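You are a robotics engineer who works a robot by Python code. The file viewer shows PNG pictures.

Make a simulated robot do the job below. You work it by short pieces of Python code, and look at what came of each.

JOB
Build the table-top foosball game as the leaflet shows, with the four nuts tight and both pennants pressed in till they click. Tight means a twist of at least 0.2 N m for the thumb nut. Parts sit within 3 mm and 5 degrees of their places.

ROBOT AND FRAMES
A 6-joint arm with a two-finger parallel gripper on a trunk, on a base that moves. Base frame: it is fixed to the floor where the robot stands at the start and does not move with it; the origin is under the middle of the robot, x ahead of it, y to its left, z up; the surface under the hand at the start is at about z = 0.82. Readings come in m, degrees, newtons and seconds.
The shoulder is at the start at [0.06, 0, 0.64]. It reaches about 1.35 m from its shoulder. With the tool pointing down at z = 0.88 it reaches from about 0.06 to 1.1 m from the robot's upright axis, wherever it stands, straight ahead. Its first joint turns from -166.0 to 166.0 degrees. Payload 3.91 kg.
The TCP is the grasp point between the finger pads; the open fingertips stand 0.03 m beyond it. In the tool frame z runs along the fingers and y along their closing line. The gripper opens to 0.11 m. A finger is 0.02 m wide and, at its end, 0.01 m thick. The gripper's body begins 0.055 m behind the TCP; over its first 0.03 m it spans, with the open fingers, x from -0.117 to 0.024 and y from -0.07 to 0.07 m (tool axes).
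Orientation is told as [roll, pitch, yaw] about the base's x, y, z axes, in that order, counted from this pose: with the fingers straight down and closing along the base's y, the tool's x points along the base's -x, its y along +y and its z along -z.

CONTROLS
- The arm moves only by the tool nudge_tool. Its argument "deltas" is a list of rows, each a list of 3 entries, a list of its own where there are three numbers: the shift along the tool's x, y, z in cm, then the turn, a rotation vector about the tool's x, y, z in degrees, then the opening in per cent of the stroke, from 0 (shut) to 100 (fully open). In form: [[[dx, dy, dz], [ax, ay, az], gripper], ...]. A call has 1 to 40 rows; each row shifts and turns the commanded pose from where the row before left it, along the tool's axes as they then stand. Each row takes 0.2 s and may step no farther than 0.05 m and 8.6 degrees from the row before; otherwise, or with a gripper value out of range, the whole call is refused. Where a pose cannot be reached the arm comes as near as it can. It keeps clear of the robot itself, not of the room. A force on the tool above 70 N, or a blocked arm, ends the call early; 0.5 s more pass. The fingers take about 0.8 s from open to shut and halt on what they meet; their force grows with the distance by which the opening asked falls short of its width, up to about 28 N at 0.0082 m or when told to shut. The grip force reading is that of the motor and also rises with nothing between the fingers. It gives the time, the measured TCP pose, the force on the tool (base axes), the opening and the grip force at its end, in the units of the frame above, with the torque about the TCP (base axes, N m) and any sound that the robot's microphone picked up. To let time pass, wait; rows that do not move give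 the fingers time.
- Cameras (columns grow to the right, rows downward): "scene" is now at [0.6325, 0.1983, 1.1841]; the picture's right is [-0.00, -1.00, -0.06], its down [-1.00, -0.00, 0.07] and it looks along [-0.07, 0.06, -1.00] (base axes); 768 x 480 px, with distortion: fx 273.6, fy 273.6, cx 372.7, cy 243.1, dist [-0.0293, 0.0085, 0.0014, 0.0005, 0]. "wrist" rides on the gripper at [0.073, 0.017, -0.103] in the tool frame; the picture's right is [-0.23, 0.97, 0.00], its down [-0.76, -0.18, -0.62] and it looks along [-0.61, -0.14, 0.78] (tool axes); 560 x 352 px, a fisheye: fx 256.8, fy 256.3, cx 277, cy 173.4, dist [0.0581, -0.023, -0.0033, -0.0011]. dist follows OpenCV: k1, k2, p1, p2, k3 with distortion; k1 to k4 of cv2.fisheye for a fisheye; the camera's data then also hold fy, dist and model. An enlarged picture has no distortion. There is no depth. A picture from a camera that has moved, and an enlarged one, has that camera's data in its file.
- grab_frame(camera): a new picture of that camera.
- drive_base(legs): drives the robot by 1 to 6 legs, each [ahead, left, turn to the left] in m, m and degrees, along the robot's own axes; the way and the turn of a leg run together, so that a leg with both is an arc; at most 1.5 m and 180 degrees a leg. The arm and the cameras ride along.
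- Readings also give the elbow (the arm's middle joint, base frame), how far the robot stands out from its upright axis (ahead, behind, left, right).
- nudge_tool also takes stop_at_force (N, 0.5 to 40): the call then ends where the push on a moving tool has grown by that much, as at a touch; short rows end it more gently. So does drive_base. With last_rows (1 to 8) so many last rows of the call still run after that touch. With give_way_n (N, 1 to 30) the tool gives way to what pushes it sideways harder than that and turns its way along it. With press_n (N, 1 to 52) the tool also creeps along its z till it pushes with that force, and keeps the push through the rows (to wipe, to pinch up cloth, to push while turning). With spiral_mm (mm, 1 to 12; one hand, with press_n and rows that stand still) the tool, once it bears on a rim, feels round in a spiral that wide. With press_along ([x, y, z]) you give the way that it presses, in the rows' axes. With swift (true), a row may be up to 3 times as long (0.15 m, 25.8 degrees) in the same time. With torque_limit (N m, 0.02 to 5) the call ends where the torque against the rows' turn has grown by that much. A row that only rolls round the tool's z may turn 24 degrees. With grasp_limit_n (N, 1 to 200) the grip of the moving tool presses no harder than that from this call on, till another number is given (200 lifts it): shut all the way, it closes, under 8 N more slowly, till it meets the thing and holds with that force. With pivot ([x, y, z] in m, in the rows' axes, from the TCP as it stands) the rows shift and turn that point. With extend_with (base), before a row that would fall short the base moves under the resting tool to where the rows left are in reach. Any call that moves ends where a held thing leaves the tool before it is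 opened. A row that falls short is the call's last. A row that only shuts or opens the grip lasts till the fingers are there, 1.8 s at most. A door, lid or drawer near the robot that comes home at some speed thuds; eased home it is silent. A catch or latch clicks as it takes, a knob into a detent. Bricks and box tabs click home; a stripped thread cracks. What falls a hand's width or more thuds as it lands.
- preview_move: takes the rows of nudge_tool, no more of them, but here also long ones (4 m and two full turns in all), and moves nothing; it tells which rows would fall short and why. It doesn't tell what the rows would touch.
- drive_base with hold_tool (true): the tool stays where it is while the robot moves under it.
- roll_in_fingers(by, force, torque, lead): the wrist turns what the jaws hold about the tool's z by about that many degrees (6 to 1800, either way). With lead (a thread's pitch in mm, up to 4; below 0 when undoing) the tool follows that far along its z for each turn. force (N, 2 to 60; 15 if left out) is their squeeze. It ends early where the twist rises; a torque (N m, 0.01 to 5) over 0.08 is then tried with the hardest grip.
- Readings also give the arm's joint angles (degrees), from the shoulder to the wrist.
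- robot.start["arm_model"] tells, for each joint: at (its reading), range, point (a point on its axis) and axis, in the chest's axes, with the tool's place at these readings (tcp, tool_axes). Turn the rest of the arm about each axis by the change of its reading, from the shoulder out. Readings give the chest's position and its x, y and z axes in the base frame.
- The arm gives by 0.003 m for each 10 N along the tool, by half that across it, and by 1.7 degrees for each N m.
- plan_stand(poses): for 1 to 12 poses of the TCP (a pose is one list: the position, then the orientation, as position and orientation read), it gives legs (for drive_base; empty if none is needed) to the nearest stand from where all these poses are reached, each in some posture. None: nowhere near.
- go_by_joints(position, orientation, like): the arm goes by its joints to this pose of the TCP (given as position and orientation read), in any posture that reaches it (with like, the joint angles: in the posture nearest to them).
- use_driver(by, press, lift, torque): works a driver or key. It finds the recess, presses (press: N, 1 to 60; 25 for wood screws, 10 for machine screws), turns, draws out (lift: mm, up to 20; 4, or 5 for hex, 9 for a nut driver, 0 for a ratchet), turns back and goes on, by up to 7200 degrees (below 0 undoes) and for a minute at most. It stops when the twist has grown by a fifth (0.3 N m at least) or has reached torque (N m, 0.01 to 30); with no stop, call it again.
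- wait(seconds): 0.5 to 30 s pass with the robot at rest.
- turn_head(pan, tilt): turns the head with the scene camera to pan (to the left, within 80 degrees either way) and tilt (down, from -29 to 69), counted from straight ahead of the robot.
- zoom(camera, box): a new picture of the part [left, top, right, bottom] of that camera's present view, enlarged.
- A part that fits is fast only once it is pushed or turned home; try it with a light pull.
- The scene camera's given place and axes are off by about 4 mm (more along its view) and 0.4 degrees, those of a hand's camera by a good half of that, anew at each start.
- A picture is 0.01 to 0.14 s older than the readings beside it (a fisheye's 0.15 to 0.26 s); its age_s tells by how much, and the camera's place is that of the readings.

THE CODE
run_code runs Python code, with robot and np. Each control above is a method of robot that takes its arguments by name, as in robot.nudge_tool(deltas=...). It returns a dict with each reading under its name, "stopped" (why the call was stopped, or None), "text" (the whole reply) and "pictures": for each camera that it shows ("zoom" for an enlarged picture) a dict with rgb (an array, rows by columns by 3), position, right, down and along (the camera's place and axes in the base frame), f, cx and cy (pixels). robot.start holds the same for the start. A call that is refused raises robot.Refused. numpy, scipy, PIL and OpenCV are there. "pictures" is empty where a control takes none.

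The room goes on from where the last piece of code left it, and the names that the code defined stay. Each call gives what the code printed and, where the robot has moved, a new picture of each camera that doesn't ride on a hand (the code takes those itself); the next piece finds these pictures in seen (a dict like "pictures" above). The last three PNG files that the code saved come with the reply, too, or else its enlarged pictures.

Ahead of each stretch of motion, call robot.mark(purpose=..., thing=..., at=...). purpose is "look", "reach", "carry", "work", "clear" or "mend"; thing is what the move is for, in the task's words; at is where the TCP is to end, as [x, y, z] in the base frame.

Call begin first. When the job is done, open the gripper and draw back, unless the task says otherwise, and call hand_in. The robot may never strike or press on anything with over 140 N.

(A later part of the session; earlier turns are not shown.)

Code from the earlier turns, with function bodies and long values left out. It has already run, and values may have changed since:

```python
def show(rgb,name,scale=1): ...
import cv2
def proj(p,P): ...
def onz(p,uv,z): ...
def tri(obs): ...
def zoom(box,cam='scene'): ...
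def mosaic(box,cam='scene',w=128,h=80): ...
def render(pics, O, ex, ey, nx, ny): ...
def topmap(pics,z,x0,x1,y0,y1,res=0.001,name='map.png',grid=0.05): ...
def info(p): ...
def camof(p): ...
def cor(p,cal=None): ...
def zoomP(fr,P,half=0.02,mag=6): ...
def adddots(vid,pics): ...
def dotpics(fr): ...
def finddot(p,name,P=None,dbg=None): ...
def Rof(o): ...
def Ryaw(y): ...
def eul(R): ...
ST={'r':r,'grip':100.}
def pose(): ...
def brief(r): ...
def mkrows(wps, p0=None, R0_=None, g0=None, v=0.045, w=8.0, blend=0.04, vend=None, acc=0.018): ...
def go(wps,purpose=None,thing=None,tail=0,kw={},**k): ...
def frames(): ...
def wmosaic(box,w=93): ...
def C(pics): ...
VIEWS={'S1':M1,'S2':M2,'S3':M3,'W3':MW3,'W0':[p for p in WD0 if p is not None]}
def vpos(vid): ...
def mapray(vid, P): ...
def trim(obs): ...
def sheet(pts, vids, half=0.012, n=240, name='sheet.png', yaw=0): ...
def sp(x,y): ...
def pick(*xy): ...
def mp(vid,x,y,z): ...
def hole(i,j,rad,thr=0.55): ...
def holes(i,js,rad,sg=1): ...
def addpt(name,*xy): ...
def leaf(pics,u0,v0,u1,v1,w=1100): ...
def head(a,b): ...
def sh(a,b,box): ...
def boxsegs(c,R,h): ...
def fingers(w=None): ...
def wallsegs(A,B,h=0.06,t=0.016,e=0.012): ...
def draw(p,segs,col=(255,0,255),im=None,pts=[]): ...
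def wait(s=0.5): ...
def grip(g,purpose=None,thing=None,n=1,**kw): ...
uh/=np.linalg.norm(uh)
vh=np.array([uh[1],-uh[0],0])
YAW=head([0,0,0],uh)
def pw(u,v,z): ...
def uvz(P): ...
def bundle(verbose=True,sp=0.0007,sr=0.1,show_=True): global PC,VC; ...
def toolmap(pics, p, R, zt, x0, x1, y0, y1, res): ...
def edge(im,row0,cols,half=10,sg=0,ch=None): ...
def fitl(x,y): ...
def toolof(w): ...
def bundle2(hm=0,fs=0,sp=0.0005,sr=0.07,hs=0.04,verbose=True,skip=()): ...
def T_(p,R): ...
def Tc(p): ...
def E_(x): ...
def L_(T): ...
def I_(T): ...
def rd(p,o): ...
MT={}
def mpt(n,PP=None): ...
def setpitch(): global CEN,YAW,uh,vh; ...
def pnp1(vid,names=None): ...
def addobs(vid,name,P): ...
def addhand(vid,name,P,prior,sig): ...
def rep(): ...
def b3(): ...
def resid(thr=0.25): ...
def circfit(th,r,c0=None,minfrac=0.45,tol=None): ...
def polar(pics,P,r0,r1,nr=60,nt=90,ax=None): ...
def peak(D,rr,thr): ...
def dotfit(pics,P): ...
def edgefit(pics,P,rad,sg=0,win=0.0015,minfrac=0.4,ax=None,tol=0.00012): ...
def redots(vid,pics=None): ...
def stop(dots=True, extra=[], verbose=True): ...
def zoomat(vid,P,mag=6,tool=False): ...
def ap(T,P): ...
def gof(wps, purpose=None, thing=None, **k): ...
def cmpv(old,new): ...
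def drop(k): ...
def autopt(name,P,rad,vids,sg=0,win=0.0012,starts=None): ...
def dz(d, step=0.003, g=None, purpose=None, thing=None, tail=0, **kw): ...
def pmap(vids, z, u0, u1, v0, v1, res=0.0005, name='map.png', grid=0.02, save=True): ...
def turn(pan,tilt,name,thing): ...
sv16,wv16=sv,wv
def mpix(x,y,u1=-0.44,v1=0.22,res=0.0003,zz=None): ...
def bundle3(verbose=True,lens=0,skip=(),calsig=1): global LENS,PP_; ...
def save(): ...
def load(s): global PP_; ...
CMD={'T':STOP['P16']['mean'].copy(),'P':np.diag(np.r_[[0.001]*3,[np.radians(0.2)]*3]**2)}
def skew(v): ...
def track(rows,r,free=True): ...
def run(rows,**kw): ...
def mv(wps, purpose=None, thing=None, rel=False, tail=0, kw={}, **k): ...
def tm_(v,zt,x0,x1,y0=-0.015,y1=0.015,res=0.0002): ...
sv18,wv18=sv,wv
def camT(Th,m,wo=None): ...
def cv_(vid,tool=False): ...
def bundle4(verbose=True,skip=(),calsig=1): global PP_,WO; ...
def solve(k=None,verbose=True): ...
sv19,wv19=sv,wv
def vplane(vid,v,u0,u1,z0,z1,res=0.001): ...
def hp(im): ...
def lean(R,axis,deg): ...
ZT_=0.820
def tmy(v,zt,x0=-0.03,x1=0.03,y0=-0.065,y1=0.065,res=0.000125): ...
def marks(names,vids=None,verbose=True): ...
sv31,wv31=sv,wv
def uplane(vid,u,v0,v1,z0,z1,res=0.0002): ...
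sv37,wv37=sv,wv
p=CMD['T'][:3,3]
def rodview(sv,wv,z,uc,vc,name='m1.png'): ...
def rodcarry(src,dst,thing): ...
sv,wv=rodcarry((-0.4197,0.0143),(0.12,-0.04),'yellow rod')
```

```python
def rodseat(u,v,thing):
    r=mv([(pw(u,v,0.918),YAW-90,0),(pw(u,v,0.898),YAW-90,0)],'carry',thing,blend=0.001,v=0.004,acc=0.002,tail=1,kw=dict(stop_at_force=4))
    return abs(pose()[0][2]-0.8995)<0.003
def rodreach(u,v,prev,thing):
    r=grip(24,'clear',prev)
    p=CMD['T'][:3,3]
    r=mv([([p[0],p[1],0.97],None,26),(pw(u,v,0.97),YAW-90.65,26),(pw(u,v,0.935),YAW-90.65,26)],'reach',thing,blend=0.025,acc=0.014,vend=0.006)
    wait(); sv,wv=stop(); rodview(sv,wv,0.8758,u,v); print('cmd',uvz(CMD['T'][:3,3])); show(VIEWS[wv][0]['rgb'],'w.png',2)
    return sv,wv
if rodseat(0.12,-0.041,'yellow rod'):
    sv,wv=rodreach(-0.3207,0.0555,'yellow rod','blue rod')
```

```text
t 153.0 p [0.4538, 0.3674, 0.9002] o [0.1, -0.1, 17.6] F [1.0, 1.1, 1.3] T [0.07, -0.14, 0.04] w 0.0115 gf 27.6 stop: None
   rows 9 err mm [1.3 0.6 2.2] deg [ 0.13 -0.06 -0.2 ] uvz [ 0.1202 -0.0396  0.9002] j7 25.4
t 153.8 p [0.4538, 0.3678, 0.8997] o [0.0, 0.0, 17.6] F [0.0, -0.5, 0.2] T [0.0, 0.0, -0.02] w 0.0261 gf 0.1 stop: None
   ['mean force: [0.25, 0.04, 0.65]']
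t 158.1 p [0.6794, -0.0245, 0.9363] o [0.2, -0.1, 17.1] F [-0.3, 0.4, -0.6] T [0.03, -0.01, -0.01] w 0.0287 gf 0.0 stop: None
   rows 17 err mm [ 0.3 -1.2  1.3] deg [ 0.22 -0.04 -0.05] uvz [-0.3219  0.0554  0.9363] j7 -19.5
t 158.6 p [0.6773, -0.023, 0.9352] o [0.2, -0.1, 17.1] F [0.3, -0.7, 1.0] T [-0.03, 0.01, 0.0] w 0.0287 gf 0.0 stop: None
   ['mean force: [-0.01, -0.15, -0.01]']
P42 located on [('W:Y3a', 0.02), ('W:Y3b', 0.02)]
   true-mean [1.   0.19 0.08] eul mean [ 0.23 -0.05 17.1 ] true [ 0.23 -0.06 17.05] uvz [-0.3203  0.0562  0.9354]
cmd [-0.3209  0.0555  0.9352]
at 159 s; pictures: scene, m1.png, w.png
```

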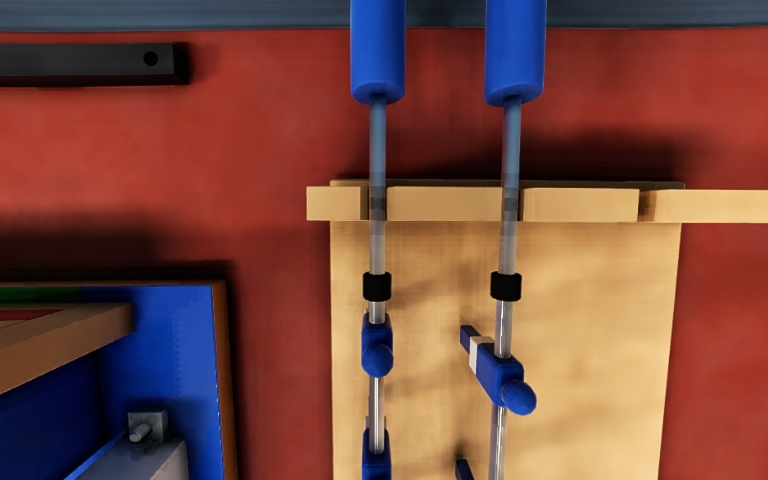

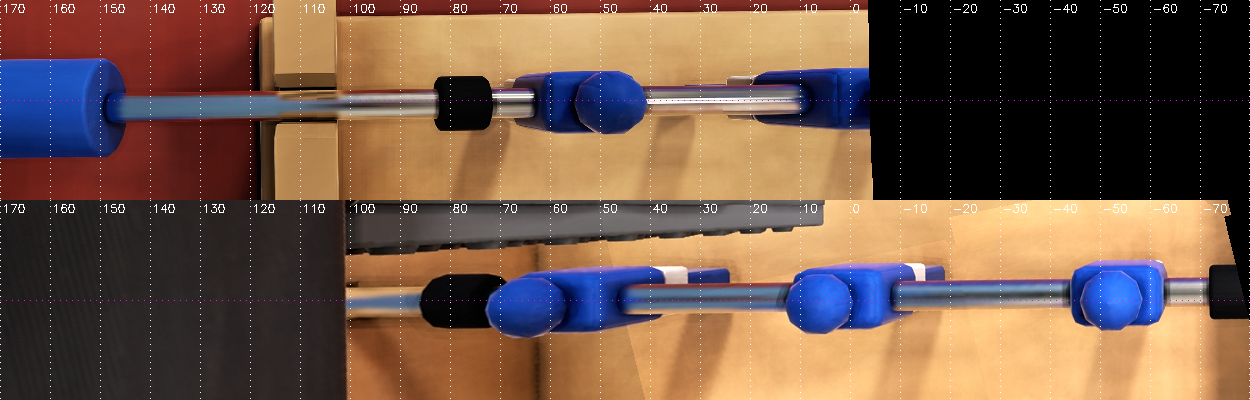

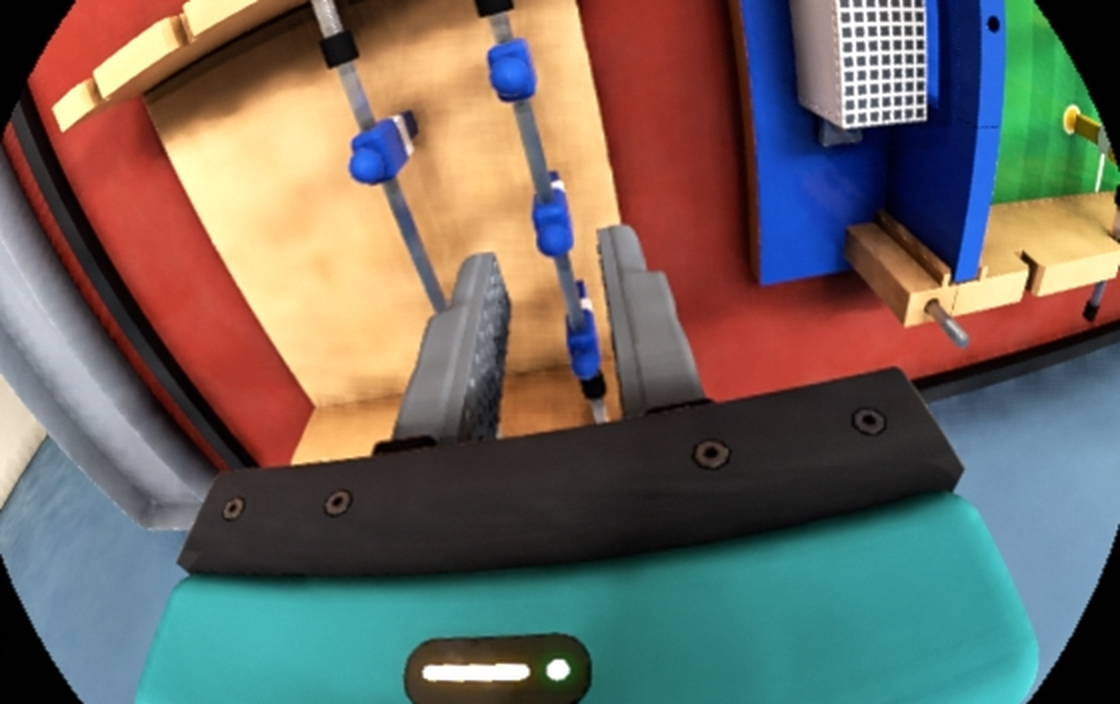

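```python
sv42,wv42=sv,wv
VIEWS[sv]+=mosaic([0,20,220,120])+mosaic([440,0,580,480])
def rodcarry(src,dst,thing):
    r=mv([(pw(src[0],src[1],0.890),YAW-90.65,25)],'reach',thing,acc=0.010,vend=0.006)
    r=grip(0)
    p=CMD['T'][:3,3]
    r=mv([(p+[0,0,0.105]-0.008*vh,None,0),(pw(dst[0],dst[1],0.995),YAW-90,0),(pw(dst[0],dst[1],0.922),YAW-90,0)],'carry',thing,blend=0.03,acc=0.013,vend=0.006)
    wait(); sv,wv=stop(); print('cmd',uvz(CMD['T'][:3,3]))
    rodview(sv,wv,ST['T'][2,3]-0.015,dst[0],dst[1]); show(VIEWS[wv][0]['rgb'],'w.png',2)
    return sv,wv
sv,wv=rodcarry((-0.3203,0.0556),(0.04,-0.0005),'blue rod')
```

```text
t 160.0 p [0.6766, -0.0247, 0.8905] o [0.3, 0.0, 17.1] F [-0.5, 0.2, -0.3] T [0.01, 0.01, 0.01] w 0.0287 gf 0.0 stop: None
   rows 5 err mm [-2.5 -1.8  0.5] deg [ 0.29  0.09 -0.05] uvz [-0.3213  0.0527  0.8905] j7 -19.5
t 160.6 p [0.6776, -0.0232, 0.8902] o [0.3, 0.0, 17.1] F [0.1, -0.8, 0.0] T [0.07, -0.15, -0.02] w 0.0113 gf 28.0 stop: None
   ['mean force: [0.08, -0.08, 0.28]']
t 164.9 p [0.5169, 0.3041, 0.9213] o [0.2, 0.2, 17.6] F [-0.8, -0.9, -1.3] T [-0.03, 0.02, -0.03] w 0.0113 gf 27.8 stop: None
   rows 17 err mm [ 1.4  1.1 -0.7] deg [ 0.13  0.25 -0.2 ] uvz [0.0406 0.0011 0.9213] j7 15.9
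t 165.4 p [0.5171, 0.3038, 0.9216] o [0.2, 0.2, 17.6] F [1.0, 0.0, -1.3] T [-0.03, 0.01, -0.01] w 0.0113 gf 28.4 stop: None
   ['mean force: [0.11, 0.06, -0.97]']
P43 located on [('S:B2a', 0.02), ('W:Y2a', 0.02), ('W:B3b', 0.05), ('W:Y3a', 0.13), ('W:B2a', 0.03), ('W:B2b', 0.06)]
   true-mean [-0.38  0.31  0.32] eul mean [ 0.24  0.19 17.56] true [ 0.24  0.21 17.56] uvz [0.0407 0.0013 0.9226]
cmd [ 4.010e-02 -2.000e-04  9.219e-01]
at 165 s; pictures: scene, m1.png, w.png
```

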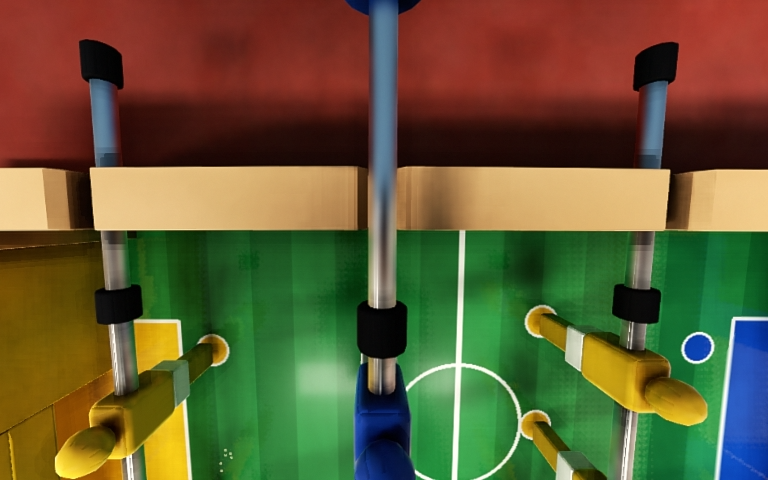

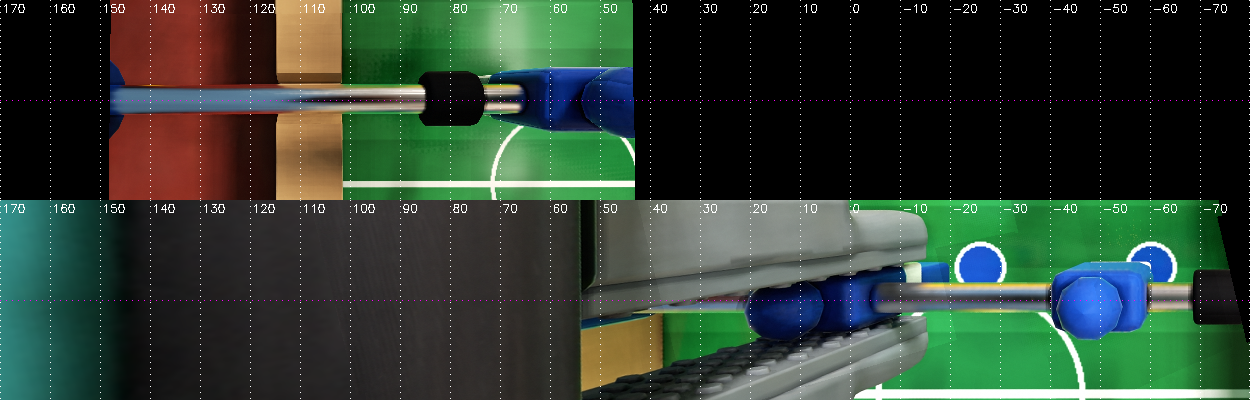

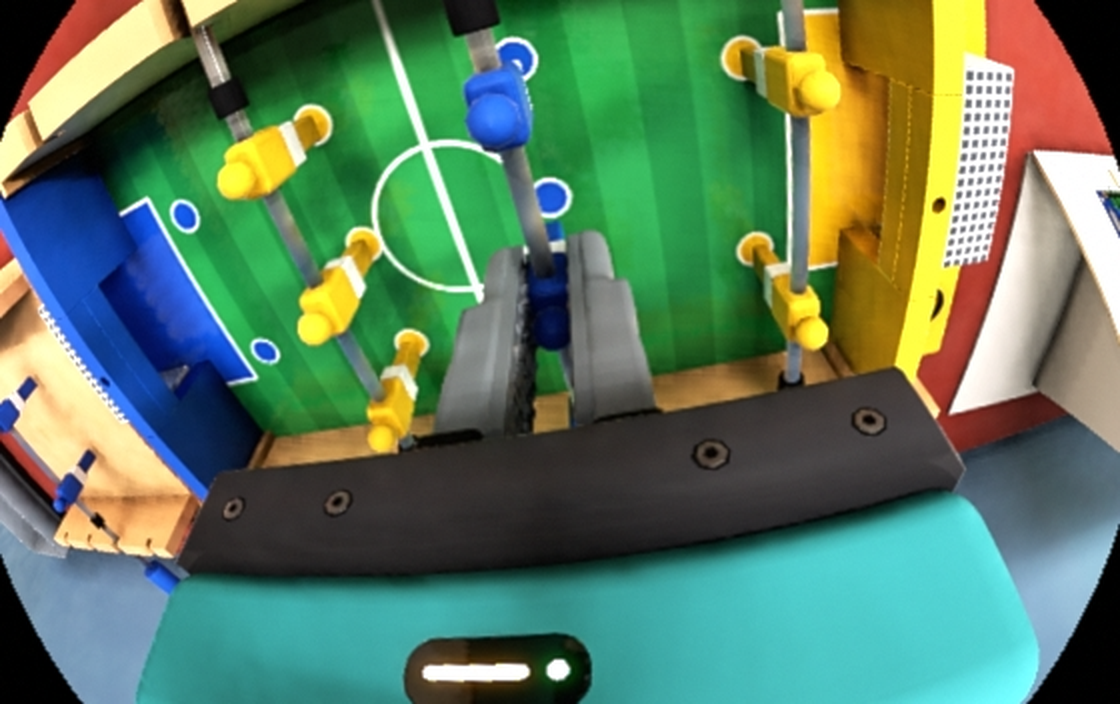

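```python
if rodseat(0.04,-0.0024,'blue rod'):
    wait(); sv,wv=stop(); rodview(sv,wv,0.8847,0.04,0.0,'m0.png')
```

```text
t 167.4 p [0.5134, 0.3037, 0.8986] o [0.2, 0.1, 17.6] F [-0.8, 0.5, -0.8] T [0.01, -0.02, 0.02] w 0.0113 gf 28.0 stop: None
   rows 9 err mm [-0.3  1.3  0.6] deg [ 0.16  0.16 -0.2 ] uvz [ 0.0413 -0.0023  0.8986] j7 16.0
t 167.9 p [0.5135, 0.3035, 0.8985] o [0.2, 0.1, 17.6] F [-0.6, 0.2, -0.1] T [0.03, -0.08, -0.02] w 0.0113 gf 28.5 stop: None
   ['mean force: [-0.43, -0.52, -0.67]']
P44 located on [('W:Y2a', 0.01), ('W:Y3a', 0.04), ('W:B2a', 0.03), ('W:B2b', 0.01)]
   true-mean [ 0.3  -0.33  0.45] eul mean [ 0.28  0.08 17.65] true [ 0.27  0.08 17.66] uvz [ 0.0406 -0.0014  0.8992]
at 168 s; pictures: scene, m0.png
```

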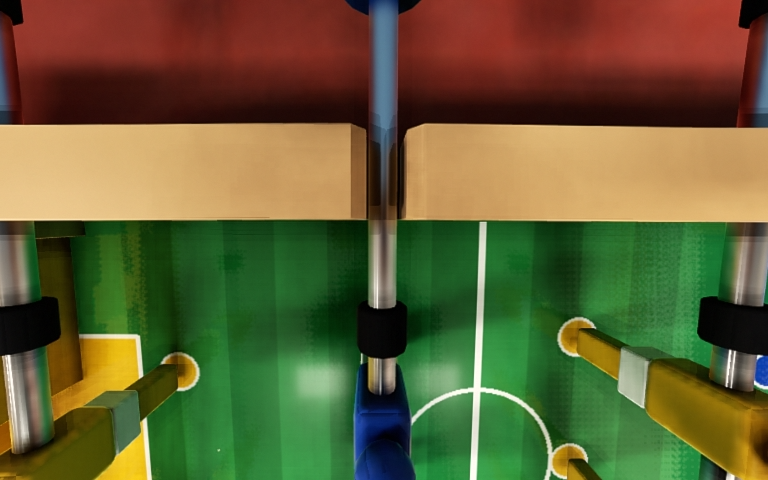

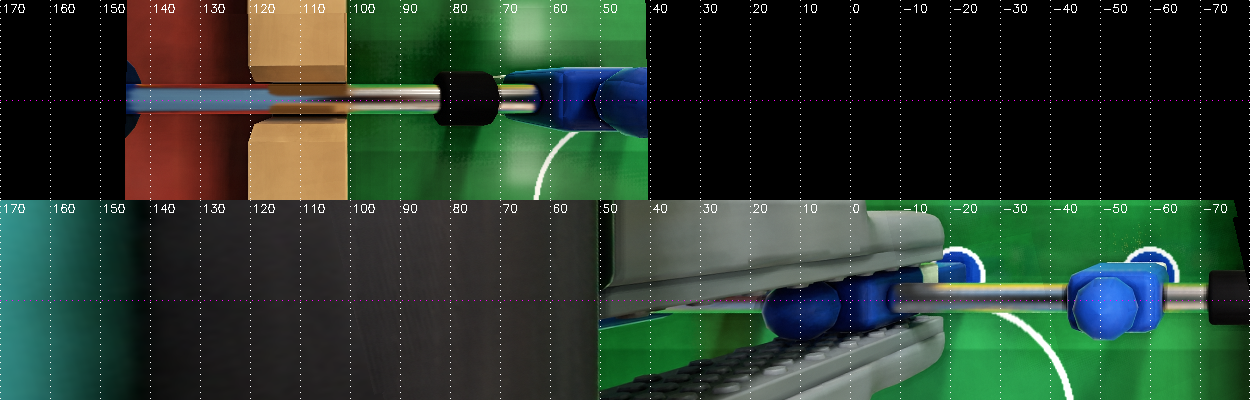

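```python
sv,wv=rodreach(-0.3712,0.095,'blue rod','blue rod')
```

```text
t 168.5 p [0.5139, 0.3023, 0.8989] o [0.1, 0.1, 17.6] F [0.2, 0.6, -0.5] T [0.02, -0.02, 0.02] w 0.0264 gf 0.0 stop: None
   ['mean force: [0.05, 0.39, -0.37]']
t 172.9 p [0.7324, -0.0598, 0.9332] o [0.3, 0.0, 17.3] F [0.5, 0.9, -0.1] T [-0.03, 0.0, 0.02] w 0.0281 gf 0.0 stop: None
   rows 17 err mm [ 0.2 -0.5 -1.8] deg [0.29 0.09 0.15] uvz [-0.3717  0.0951  0.9332] j7 -22.5
t 173.4 p [0.7321, -0.0594, 0.9331] o [0.3, 0.0, 17.3] F [0.4, 0.8, -0.6] T [-0.01, 0.0, 0.01] w 0.0281 gf 0.0 stop: None
   ['mean force: [-0.3, 0.14, -0.06]']
   true-mean [0. 0. 0.] eul mean [ 0.27  0.02 17.31] true [ 0.27  0.02 17.31] uvz [-0.3709  0.0947  0.9336]
cmd [-0.3713  0.095   0.9346]
at 173 s; pictures: scene, m1.png, w.png
```

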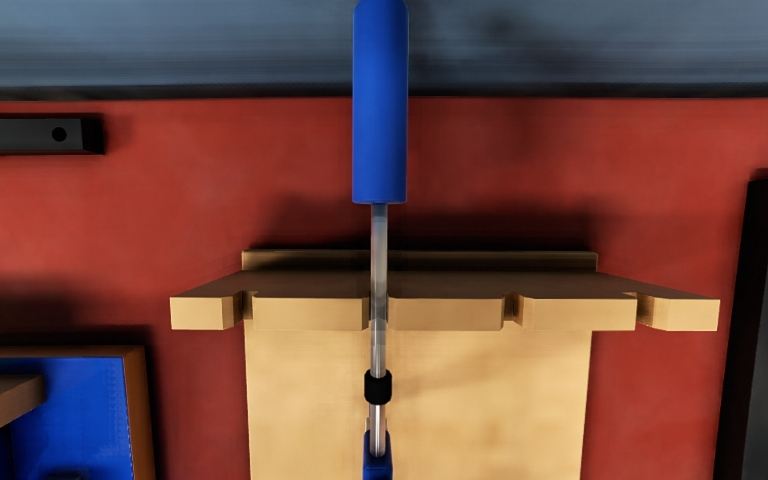

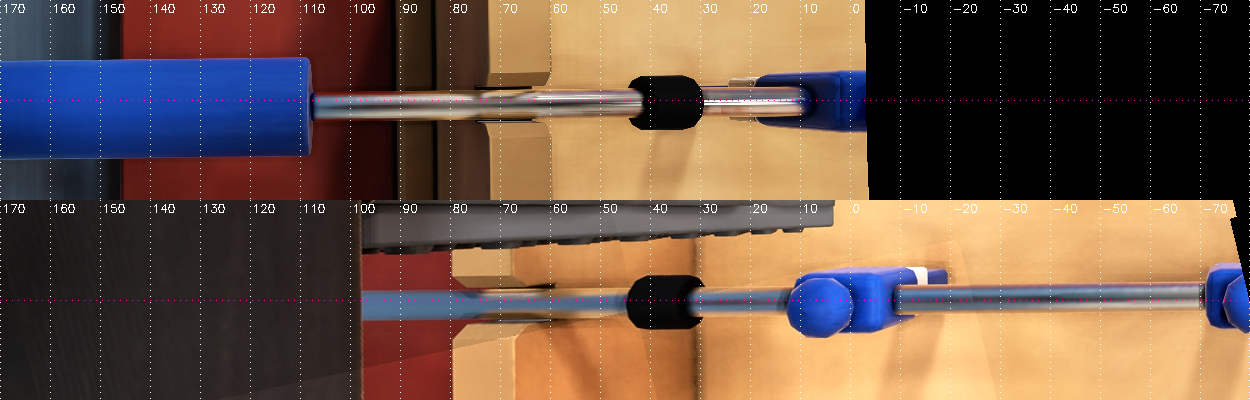

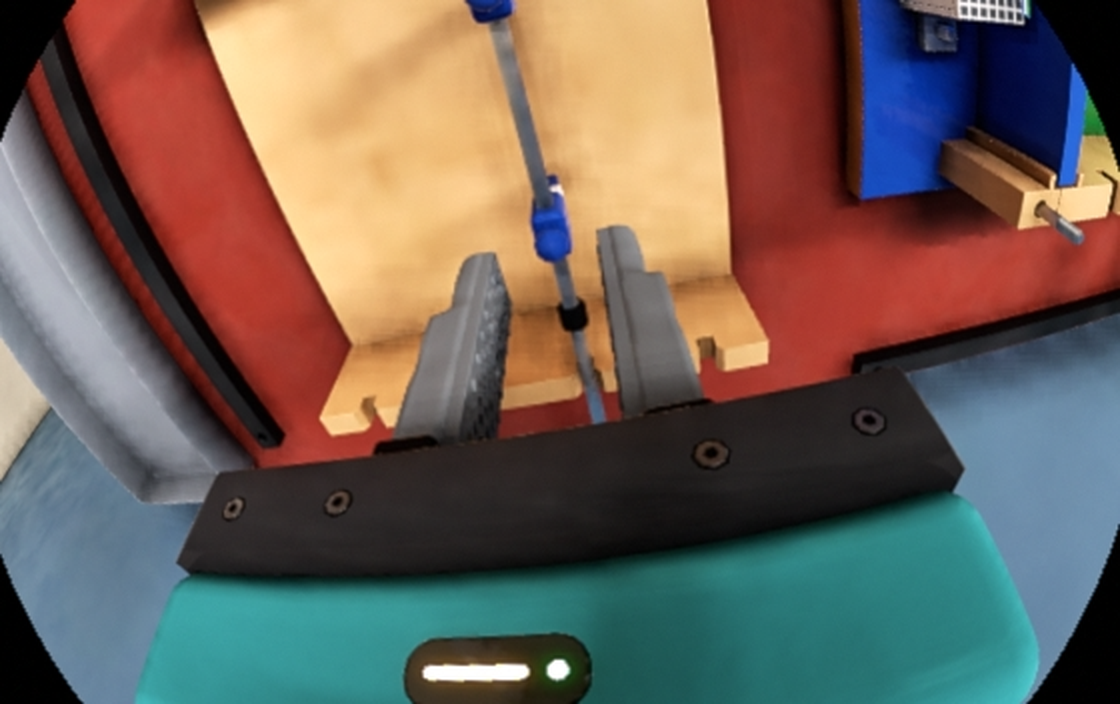

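```python
sv45,wv45=sv,wv
VIEWS[sv]+=mosaic([0,0,768,170]); VIEWS[wv]+=wmosaic([0,0,180,250])+wmosaic([400,100,560,220])
sv,wv=rodcarry((-0.3712,0.095),(-0.12,0.039),'blue rod')
```

```text
t 174.9 p [0.7313, -0.0575, 0.8898] o [0.3, 0.0, 17.3] F [-0.1, -1.2, 0.2] T [-0.02, -0.02, 0.04] w 0.0281 gf 0.2 stop: None
   rows 5 err mm [-0.9  1.8 -0.2] deg [0.29 0.09 0.15] uvz [-0.3692  0.0947  0.8898] j7 -22.5
t 175.4 p [0.7309, -0.06, 0.8899] o [0.3, 0.1, 17.3] F [0.4, -0.4, 0.5] T [0.02, -0.01, 0.01] w 0.0113 gf 27.9 stop: None
   ['mean force: [-0.12, -0.09, 0.43]']
t 179.3 p [0.6018, 0.1635, 0.92] o [-0.1, 0.1, 17.8] F [0.4, 0.3, -0.6] T [0.01, -0.02, 0.01] w 0.0113 gf 27.9 stop: None
   rows 15 err mm [-0.3  0.8 -2. ] deg [-0.13  0.06  0.  ] uvz [-0.1192  0.039   0.92  ] j7 -0.9
t 179.8 p [0.6007, 0.1614, 0.9208] o [-0.1, 0.1, 17.8] F [-0.1, -0.5, -1.2] T [0.0, 0.0, -0.01] w 0.0113 gf 27.9 stop: None
   ['mean force: [-0.29, -0.23, -0.7]']
P46 located on [('S:B3a', 0.35), ('S:Y3a', 0.23), ('W:Y2a', 0.08), ('W:Y2b', 0.03), ('W:B3a', 0.2), ('W:B3c', 0.23), ('W:Y3a', 0.22)]
   true-mean [ 0.08  0.28 -0.01] eul mean [-0.03  0.08 17.75] true [-1.000e-02  1.200e-01  1.768e+01] uvz [-0.1203  0.0389  0.9211]
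cmd [-0.1199  0.039   0.9217]
at 180 s; pictures: scene, m1.png, w.png
```

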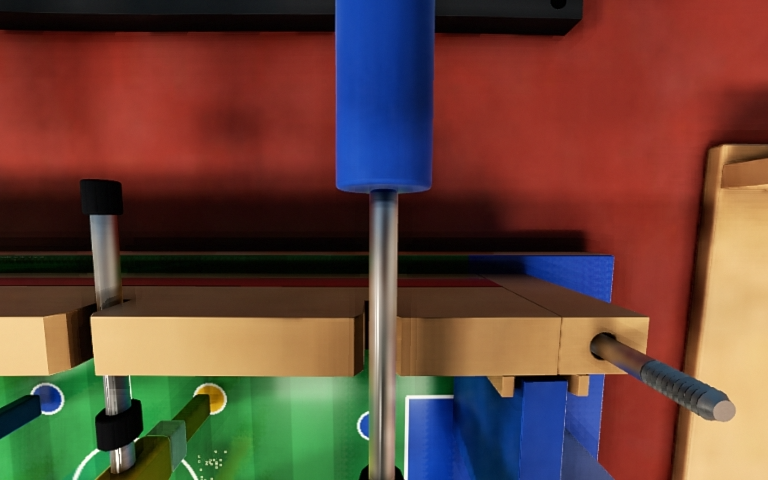

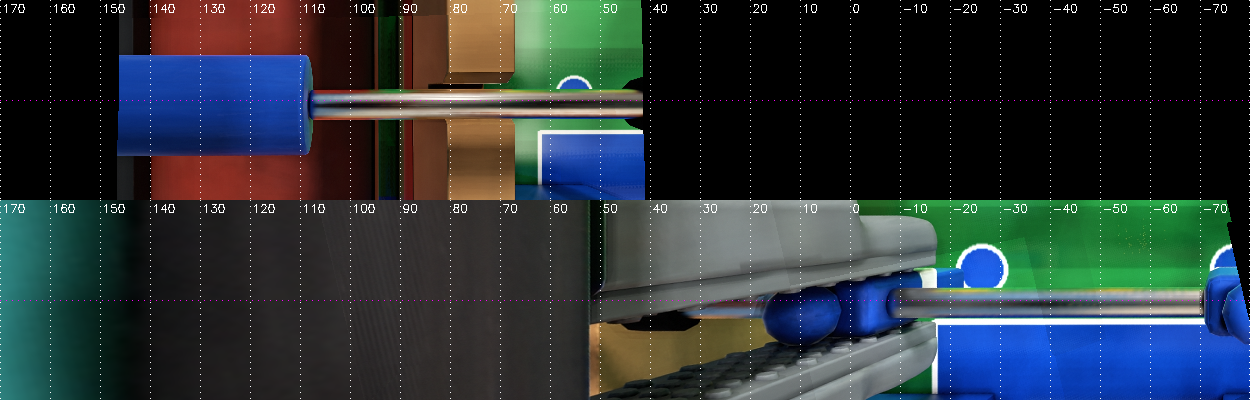

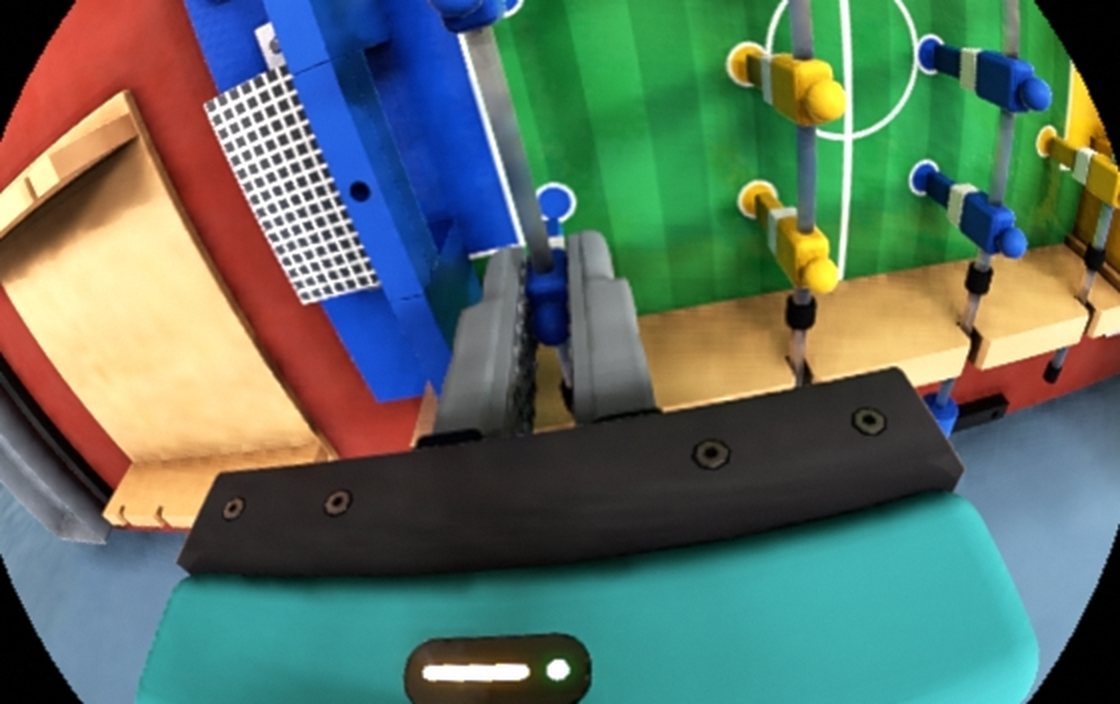

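```python
ok=rodseat(-0.12,0.0398,'blue rod')
wait(); sv,wv=stop(); sv47,wv47=sv,wv
rodview(sv,wv,0.8847,-0.12,0.04,'m0.png')
zr=ZT_+0.012
ims=[pmap([v],zr,-0.24,-0.16,0.22,0.28,0.0002,grid=0.01,save=False) for v in('S3',sv42,sv45)]
ims2=[np.ascontiguousarray(pmap([v],zr,-0.625,-0.565,0.15,0.23,0.0002,grid=0.01,save=False).transpose(1,0,2)) for v in(sv16,sv18,sv37)]
show(np.vstack([np.hstack(ims),np.hstack(ims2)]),'m1.png')
```

```text
t 182.1 p [0.602, 0.1641, 0.9] o [-0.1, 0.1, 17.8] F [0.5, 0.0, -1.1] T [0.0, -0.03, -0.02] w 0.0113 gf 27.8 stop: None
   rows 9 err mm [-0.8  1.1  2. ] deg [-0.13  0.06  0.  ] uvz [-0.1187  0.0394  0.9   ] j7 -0.9
t 182.6 p [0.6019, 0.1643, 0.8997] o [-0.1, 0.1, 17.8] F [-0.5, -0.6, -1.4] T [-0.02, -0.01, 0.0] w 0.0113 gf 28.2 stop: None
   ['mean force: [0.17, -0.22, -1.06]']
P47 located on [('W:Y2a', 0.02), ('W:B3a', 0.08), ('W:B3c', 0.05), ('W:Y3a', 0.05)]
   true-mean [ 0.58 -0.1  -0.46] eul mean [-0.04  0.12 17.73] true [-0.03  0.11 17.72] uvz [-0.119   0.0403  0.8991]
at 183 s; pictures: scene, m0.png, m1.png
```

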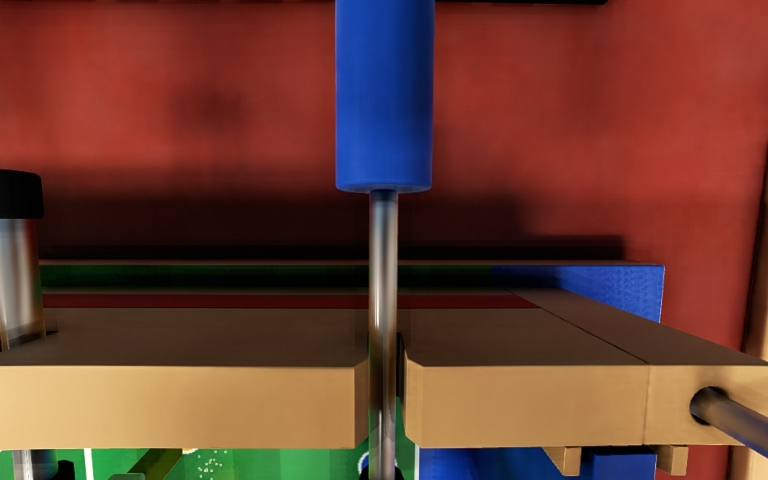

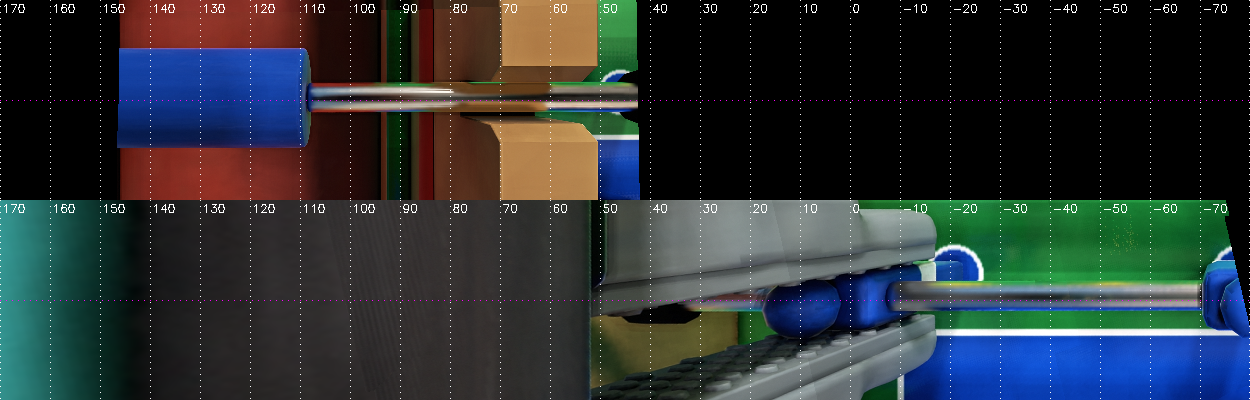

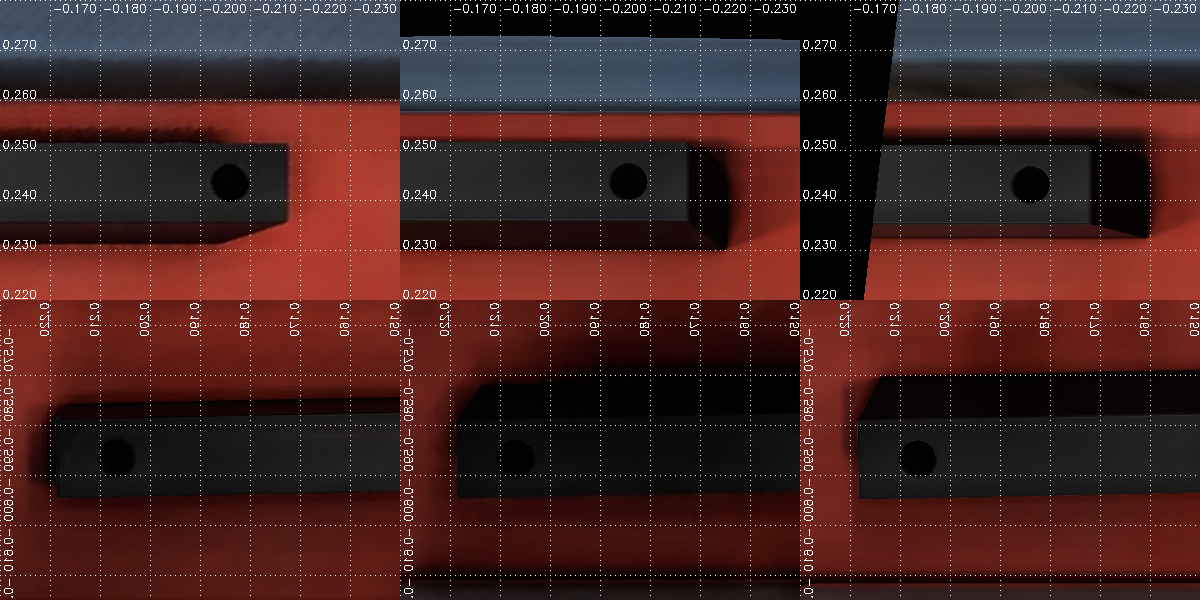

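```python
def prof(vid,a0,a1,b,z,along='v',res=0.0002,wd=0.02):
    n=int((a1-a0)/res); m=int(wd/0.0005)
    if along=='v': im=render(cv_(vid),pw(b-wd/2,a0,z),vh*res,uh*0.0005,n,m)
    else: im=render(cv_(vid),pw(a0,b-wd/2,z),uh*res,vh*0.0005,n,m)
    return im
rows=[]
for vid,u in[('S3',-0.1),(sv16,-0.55),('S22',0.24),('S23',0.19),('W22',0.06),(sv45,-0.25),(sv45,-0.45),(sv19,0.27),('W23',0.02)]:
    im=prof(vid,0.22,0.32,u,0.80,res=0.0001).copy(); c=uvz(vpos(vid)); im=cv2.resize(np.clip(im.astype(float)*1.8,0,255).astype(np.uint8),(1000,50))
    for k in range(0,1000,100): im[::3,k]=255
    cv2.putText(im,'%s v=%.4f z=%.4f'%(vid,c[1],c[2]),(3,14),0,0.45,(255,255,0),1); rows.append(im); rows.append(np.zeros((3,1000,3),np.uint8))
show(np.vstack(rows),'m1.png')
rows=[]
for vid in['S2',sv16,wv16,sv31,wv31,sv37,wv37,sv18]:
    im=prof(vid,-0.68,-0.58,0.03 if vid not in(sv37,sv18) else 0.12,0.87,'u',res=0.0001).copy(); c=uvz(vpos(vid)); im=cv2.resize(im,(1000,50))
    for k in range(0,1000,100): im[::3,k]=255
    cv2.putText(im,'%s u=%.4f z=%.4f'%(vid,c[0],c[2]),(3,14),0,0.45,(255,0,0),1); rows.append(im); rows.append(np.zeros((3,1000,3),np.uint8))
show(np.vstack(rows),'m2.png')
```

```text
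at 183 s; pictures: m1.png, m2.png
```

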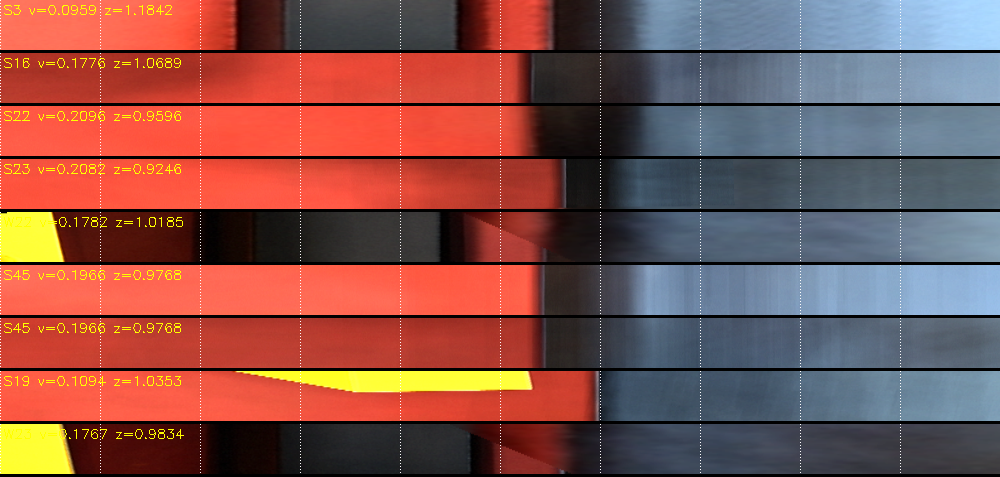

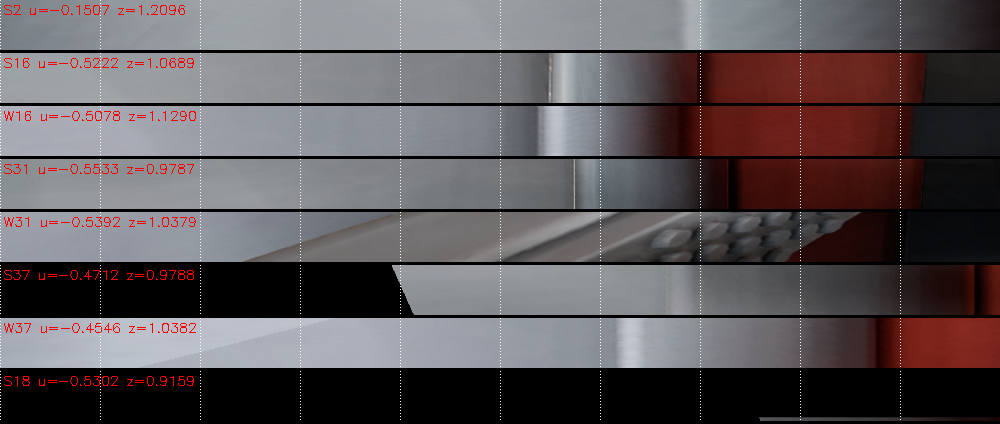

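```python
r=grip(24,'clear','blue rod')
p=CMD['T'][:3,3]
r=mv([([p[0],p[1],0.97],None,26),(pw(-0.594,0.0267,0.97),YAW-90.8,26),(pw(-0.594,0.0267,0.895),YAW-90.8,26)],'reach','rail',blend=0.03,acc=0.014,vend=0.006)
turn(0,-22,'h5','rail')
MT['h5']=MT['h3'].copy()
sv,wv=stop(dots=False)
VIEWS[wv]+=wmosaic([200,0,340,230]); VIEWS[sv]+=mosaic([300,60,470,480])
def railview(sv,wv,zt,name='t.png',gain=2.2):
    im=np.vstack([tm_(sv,zt,-0.2,0.08,-0.02,0.02,0.00022),tm_(wv,zt,-0.2,0.08,-0.02,0.02,0.00022)]).astype(float)
    im=(255*(im/255)**(1/gain)).astype(np.uint8); im[91::182,::6]=(255,0,255); show(im,name)
zt=ST['T'][2,3]-0.832; railview(sv,wv,zt)
f=edgefit(cv_(sv),pw(-0.5967,0.2067,0.832),0.0037,1,0.0025,0.3); print(None if f is None else (uvz(f[0]),f[1:]),uvz(ST['T'][:3,3]),'cmd',uvz(CMD['T'][:3,3]))
show(VIEWS[wv][0]['rgb'],'w.png',2)
```

```text
t 183.2 p [0.6019, 0.1645, 0.8996] o [-0.1, 0.2, 17.8] F [-0.1, -0.5, 0.7] T [-0.03, 0.01, 0.02] w 0.0264 gf 0.1 stop: None
   ['mean force: [0.22, 0.09, -0.55]']
t 188.1 p [0.7365, -0.291, 0.8944] o [0.0, 0.3, 17.3] F [0.0, 0.5, -0.6] T [-0.03, 0.01, -0.02] w 0.0285 gf 0.1 stop: None
   rows 19 err mm [ 1.3  1.3 -0.6] deg [-0.09  0.29  0.3 ] uvz [-0.5931  0.0283  0.8944] j7 -40.7
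t 189.4 p [0.7365, -0.291, 0.8944] o [0.0, 0.3, 17.3] F [0.2, 0.4, -0.5] T [0.0, 0.01, 0.02] w 0.0285 gf 0.0 stop: None
(array([-0.5954,  0.207 ,  0.832 ]), (np.float64(0.003836054388743255), np.float64(0.7555555555555555), np.float64(4.0621332381752157e-05))) [-0.5944  0.0285  0.8946] cmd [-0.5939  0.0271  0.8949]
at 189 s; pictures: scene, t.png, w.png
```

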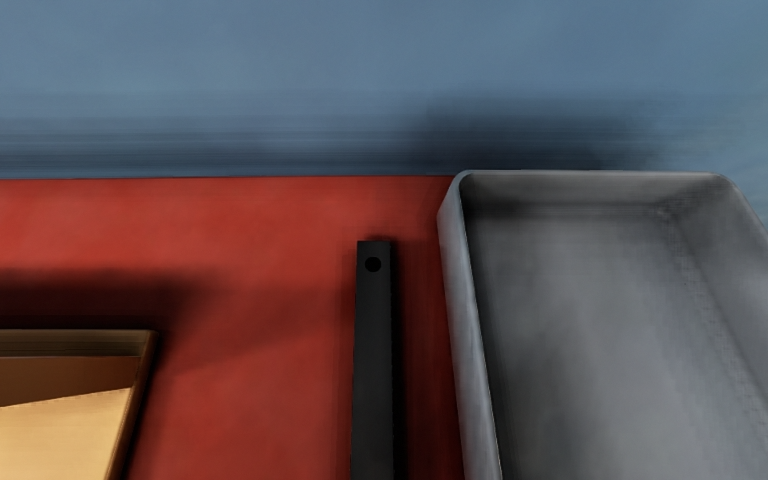

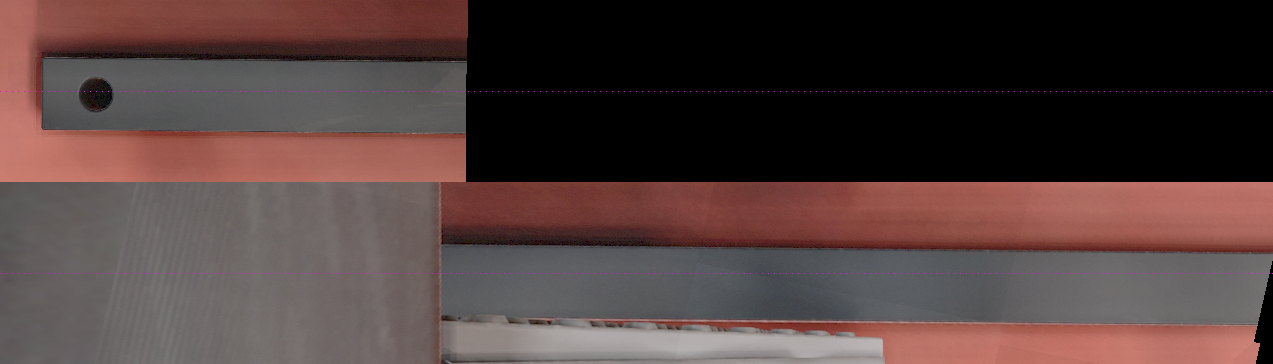

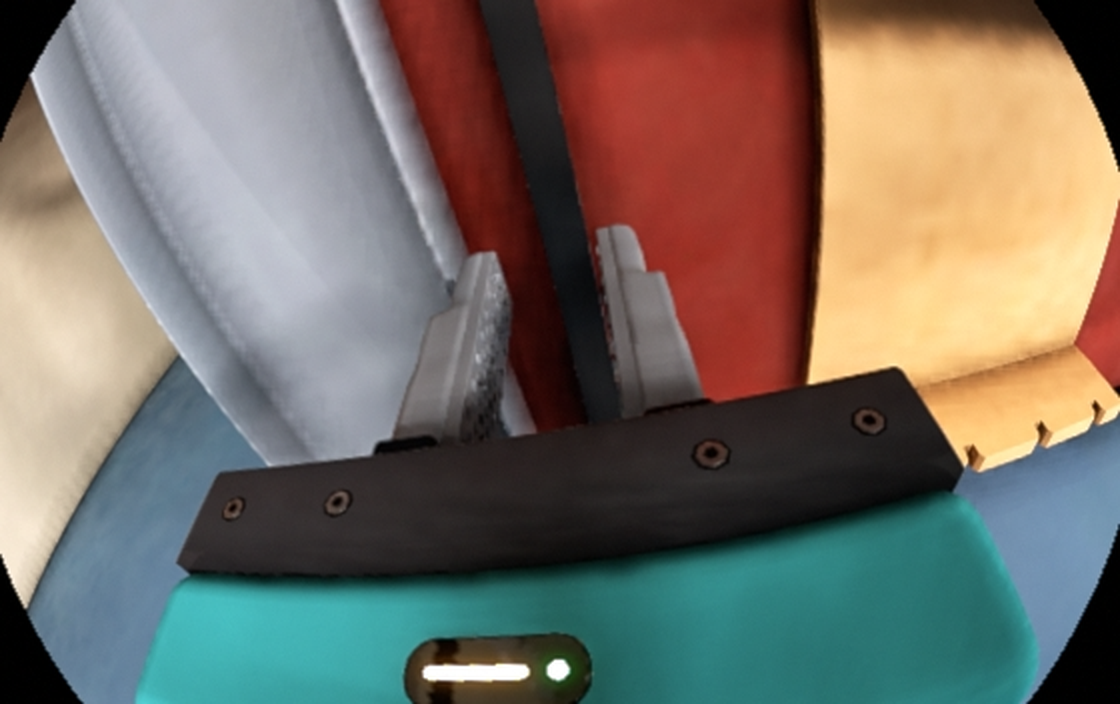

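```python
r=mv([(pw(-0.5926,0.0267,0.880),16.6,26),(pw(-0.5926,0.0267,0.8525),16.6,26)],'reach','rail',blend=0.005,acc=0.008,vend=0.004)
r=grip(0); ZG=pose()[0][2]
p=CMD['T'][:3,3]
r=mv([([p[0],p[1],0.985],None,0),(pw(0,-0.108,0.985),YAW,0),(pw(0,-0.108,0.960),YAW,0)],'carry','rail',blend=0.025,acc=0.013,vend=0.005)
wait(); sv,wv=stop(verbose=False); marks(['sYN','sYF','sBN','sBF']); print('cmd',uvz(CMD['T'][:3,3]),eul(CMD['T'][:3,:3]))
VIEWS[wv]+=wmosaic([200,0,340,230]); VIEWS[sv]+=mosaic([300,60,470,480])
railview(sv,wv,ZG-0.832); show(VIEWS[wv][0]['rgb'],'w.png',2)
```

```text
t 191.0 p [0.7354, -0.2907, 0.8523] o [-0.1, 0.2, 16.7] F [0.1, -0.2, -0.1] T [0.0, 0.0, -0.01] w 0.0285 gf 0.0 stop: None
   rows 6 err mm [ 0.6  0.3 -0.2] deg [-0.15  0.16  0.1 ] uvz [-0.5925  0.0274  0.8523] j7 -40.0
t 191.6 p [0.7358, -0.2906, 0.852] o [0.0, 0.2, 16.7] F [0.3, 0.6, 0.9] T [-0.01, -0.06, 0.0] w 0.015 gf 28.5 stop: None
   ['mean force: [0.02, -0.2, -0.02]']
t 197.4 p [0.4272, 0.232, 0.9613] o [0.0, -0.1, 107.7] F [0.0, 0.8, -1.1] T [0.0, -0.02, 0.02] w 0.015 gf 28.1 stop: None
   rows 23 err mm [ 1.8 -0.1  1.3] deg [ 0.1   0.03 -0.1 ] uvz [-6.000e-04 -1.063e-01  9.613e-01] j7 -75.3
t 197.9 p [0.4272, 0.2319, 0.9613] o [0.0, -0.1, 107.7] F [0.2, 0.9, -0.4] T [0.0, -0.02, -0.02] w 0.015 gf 27.8 stop: None
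   ['mean force: [-0.51, 0.18, -0.6]']
P49 located on [('W:Y2a', 0.03), ('W:B3a', 0.03)]
   true-mean [0.08 0.37 0.04] eul mean [ 4.0000e-02 -1.0000e-01  1.0769e+02] true [ 4.0000e-02 -1.0000e-01  1.0767e+02] uvz [ 2.000e-04 -1.066e-01  9.613e-01]
cmd [-1.000e-04 -1.077e-01  9.603e-01] [ 1.10474430e-02 -1.82634165e-02  1.07780052e+02]
at 198 s; pictures: scene, t.png, w.png
```

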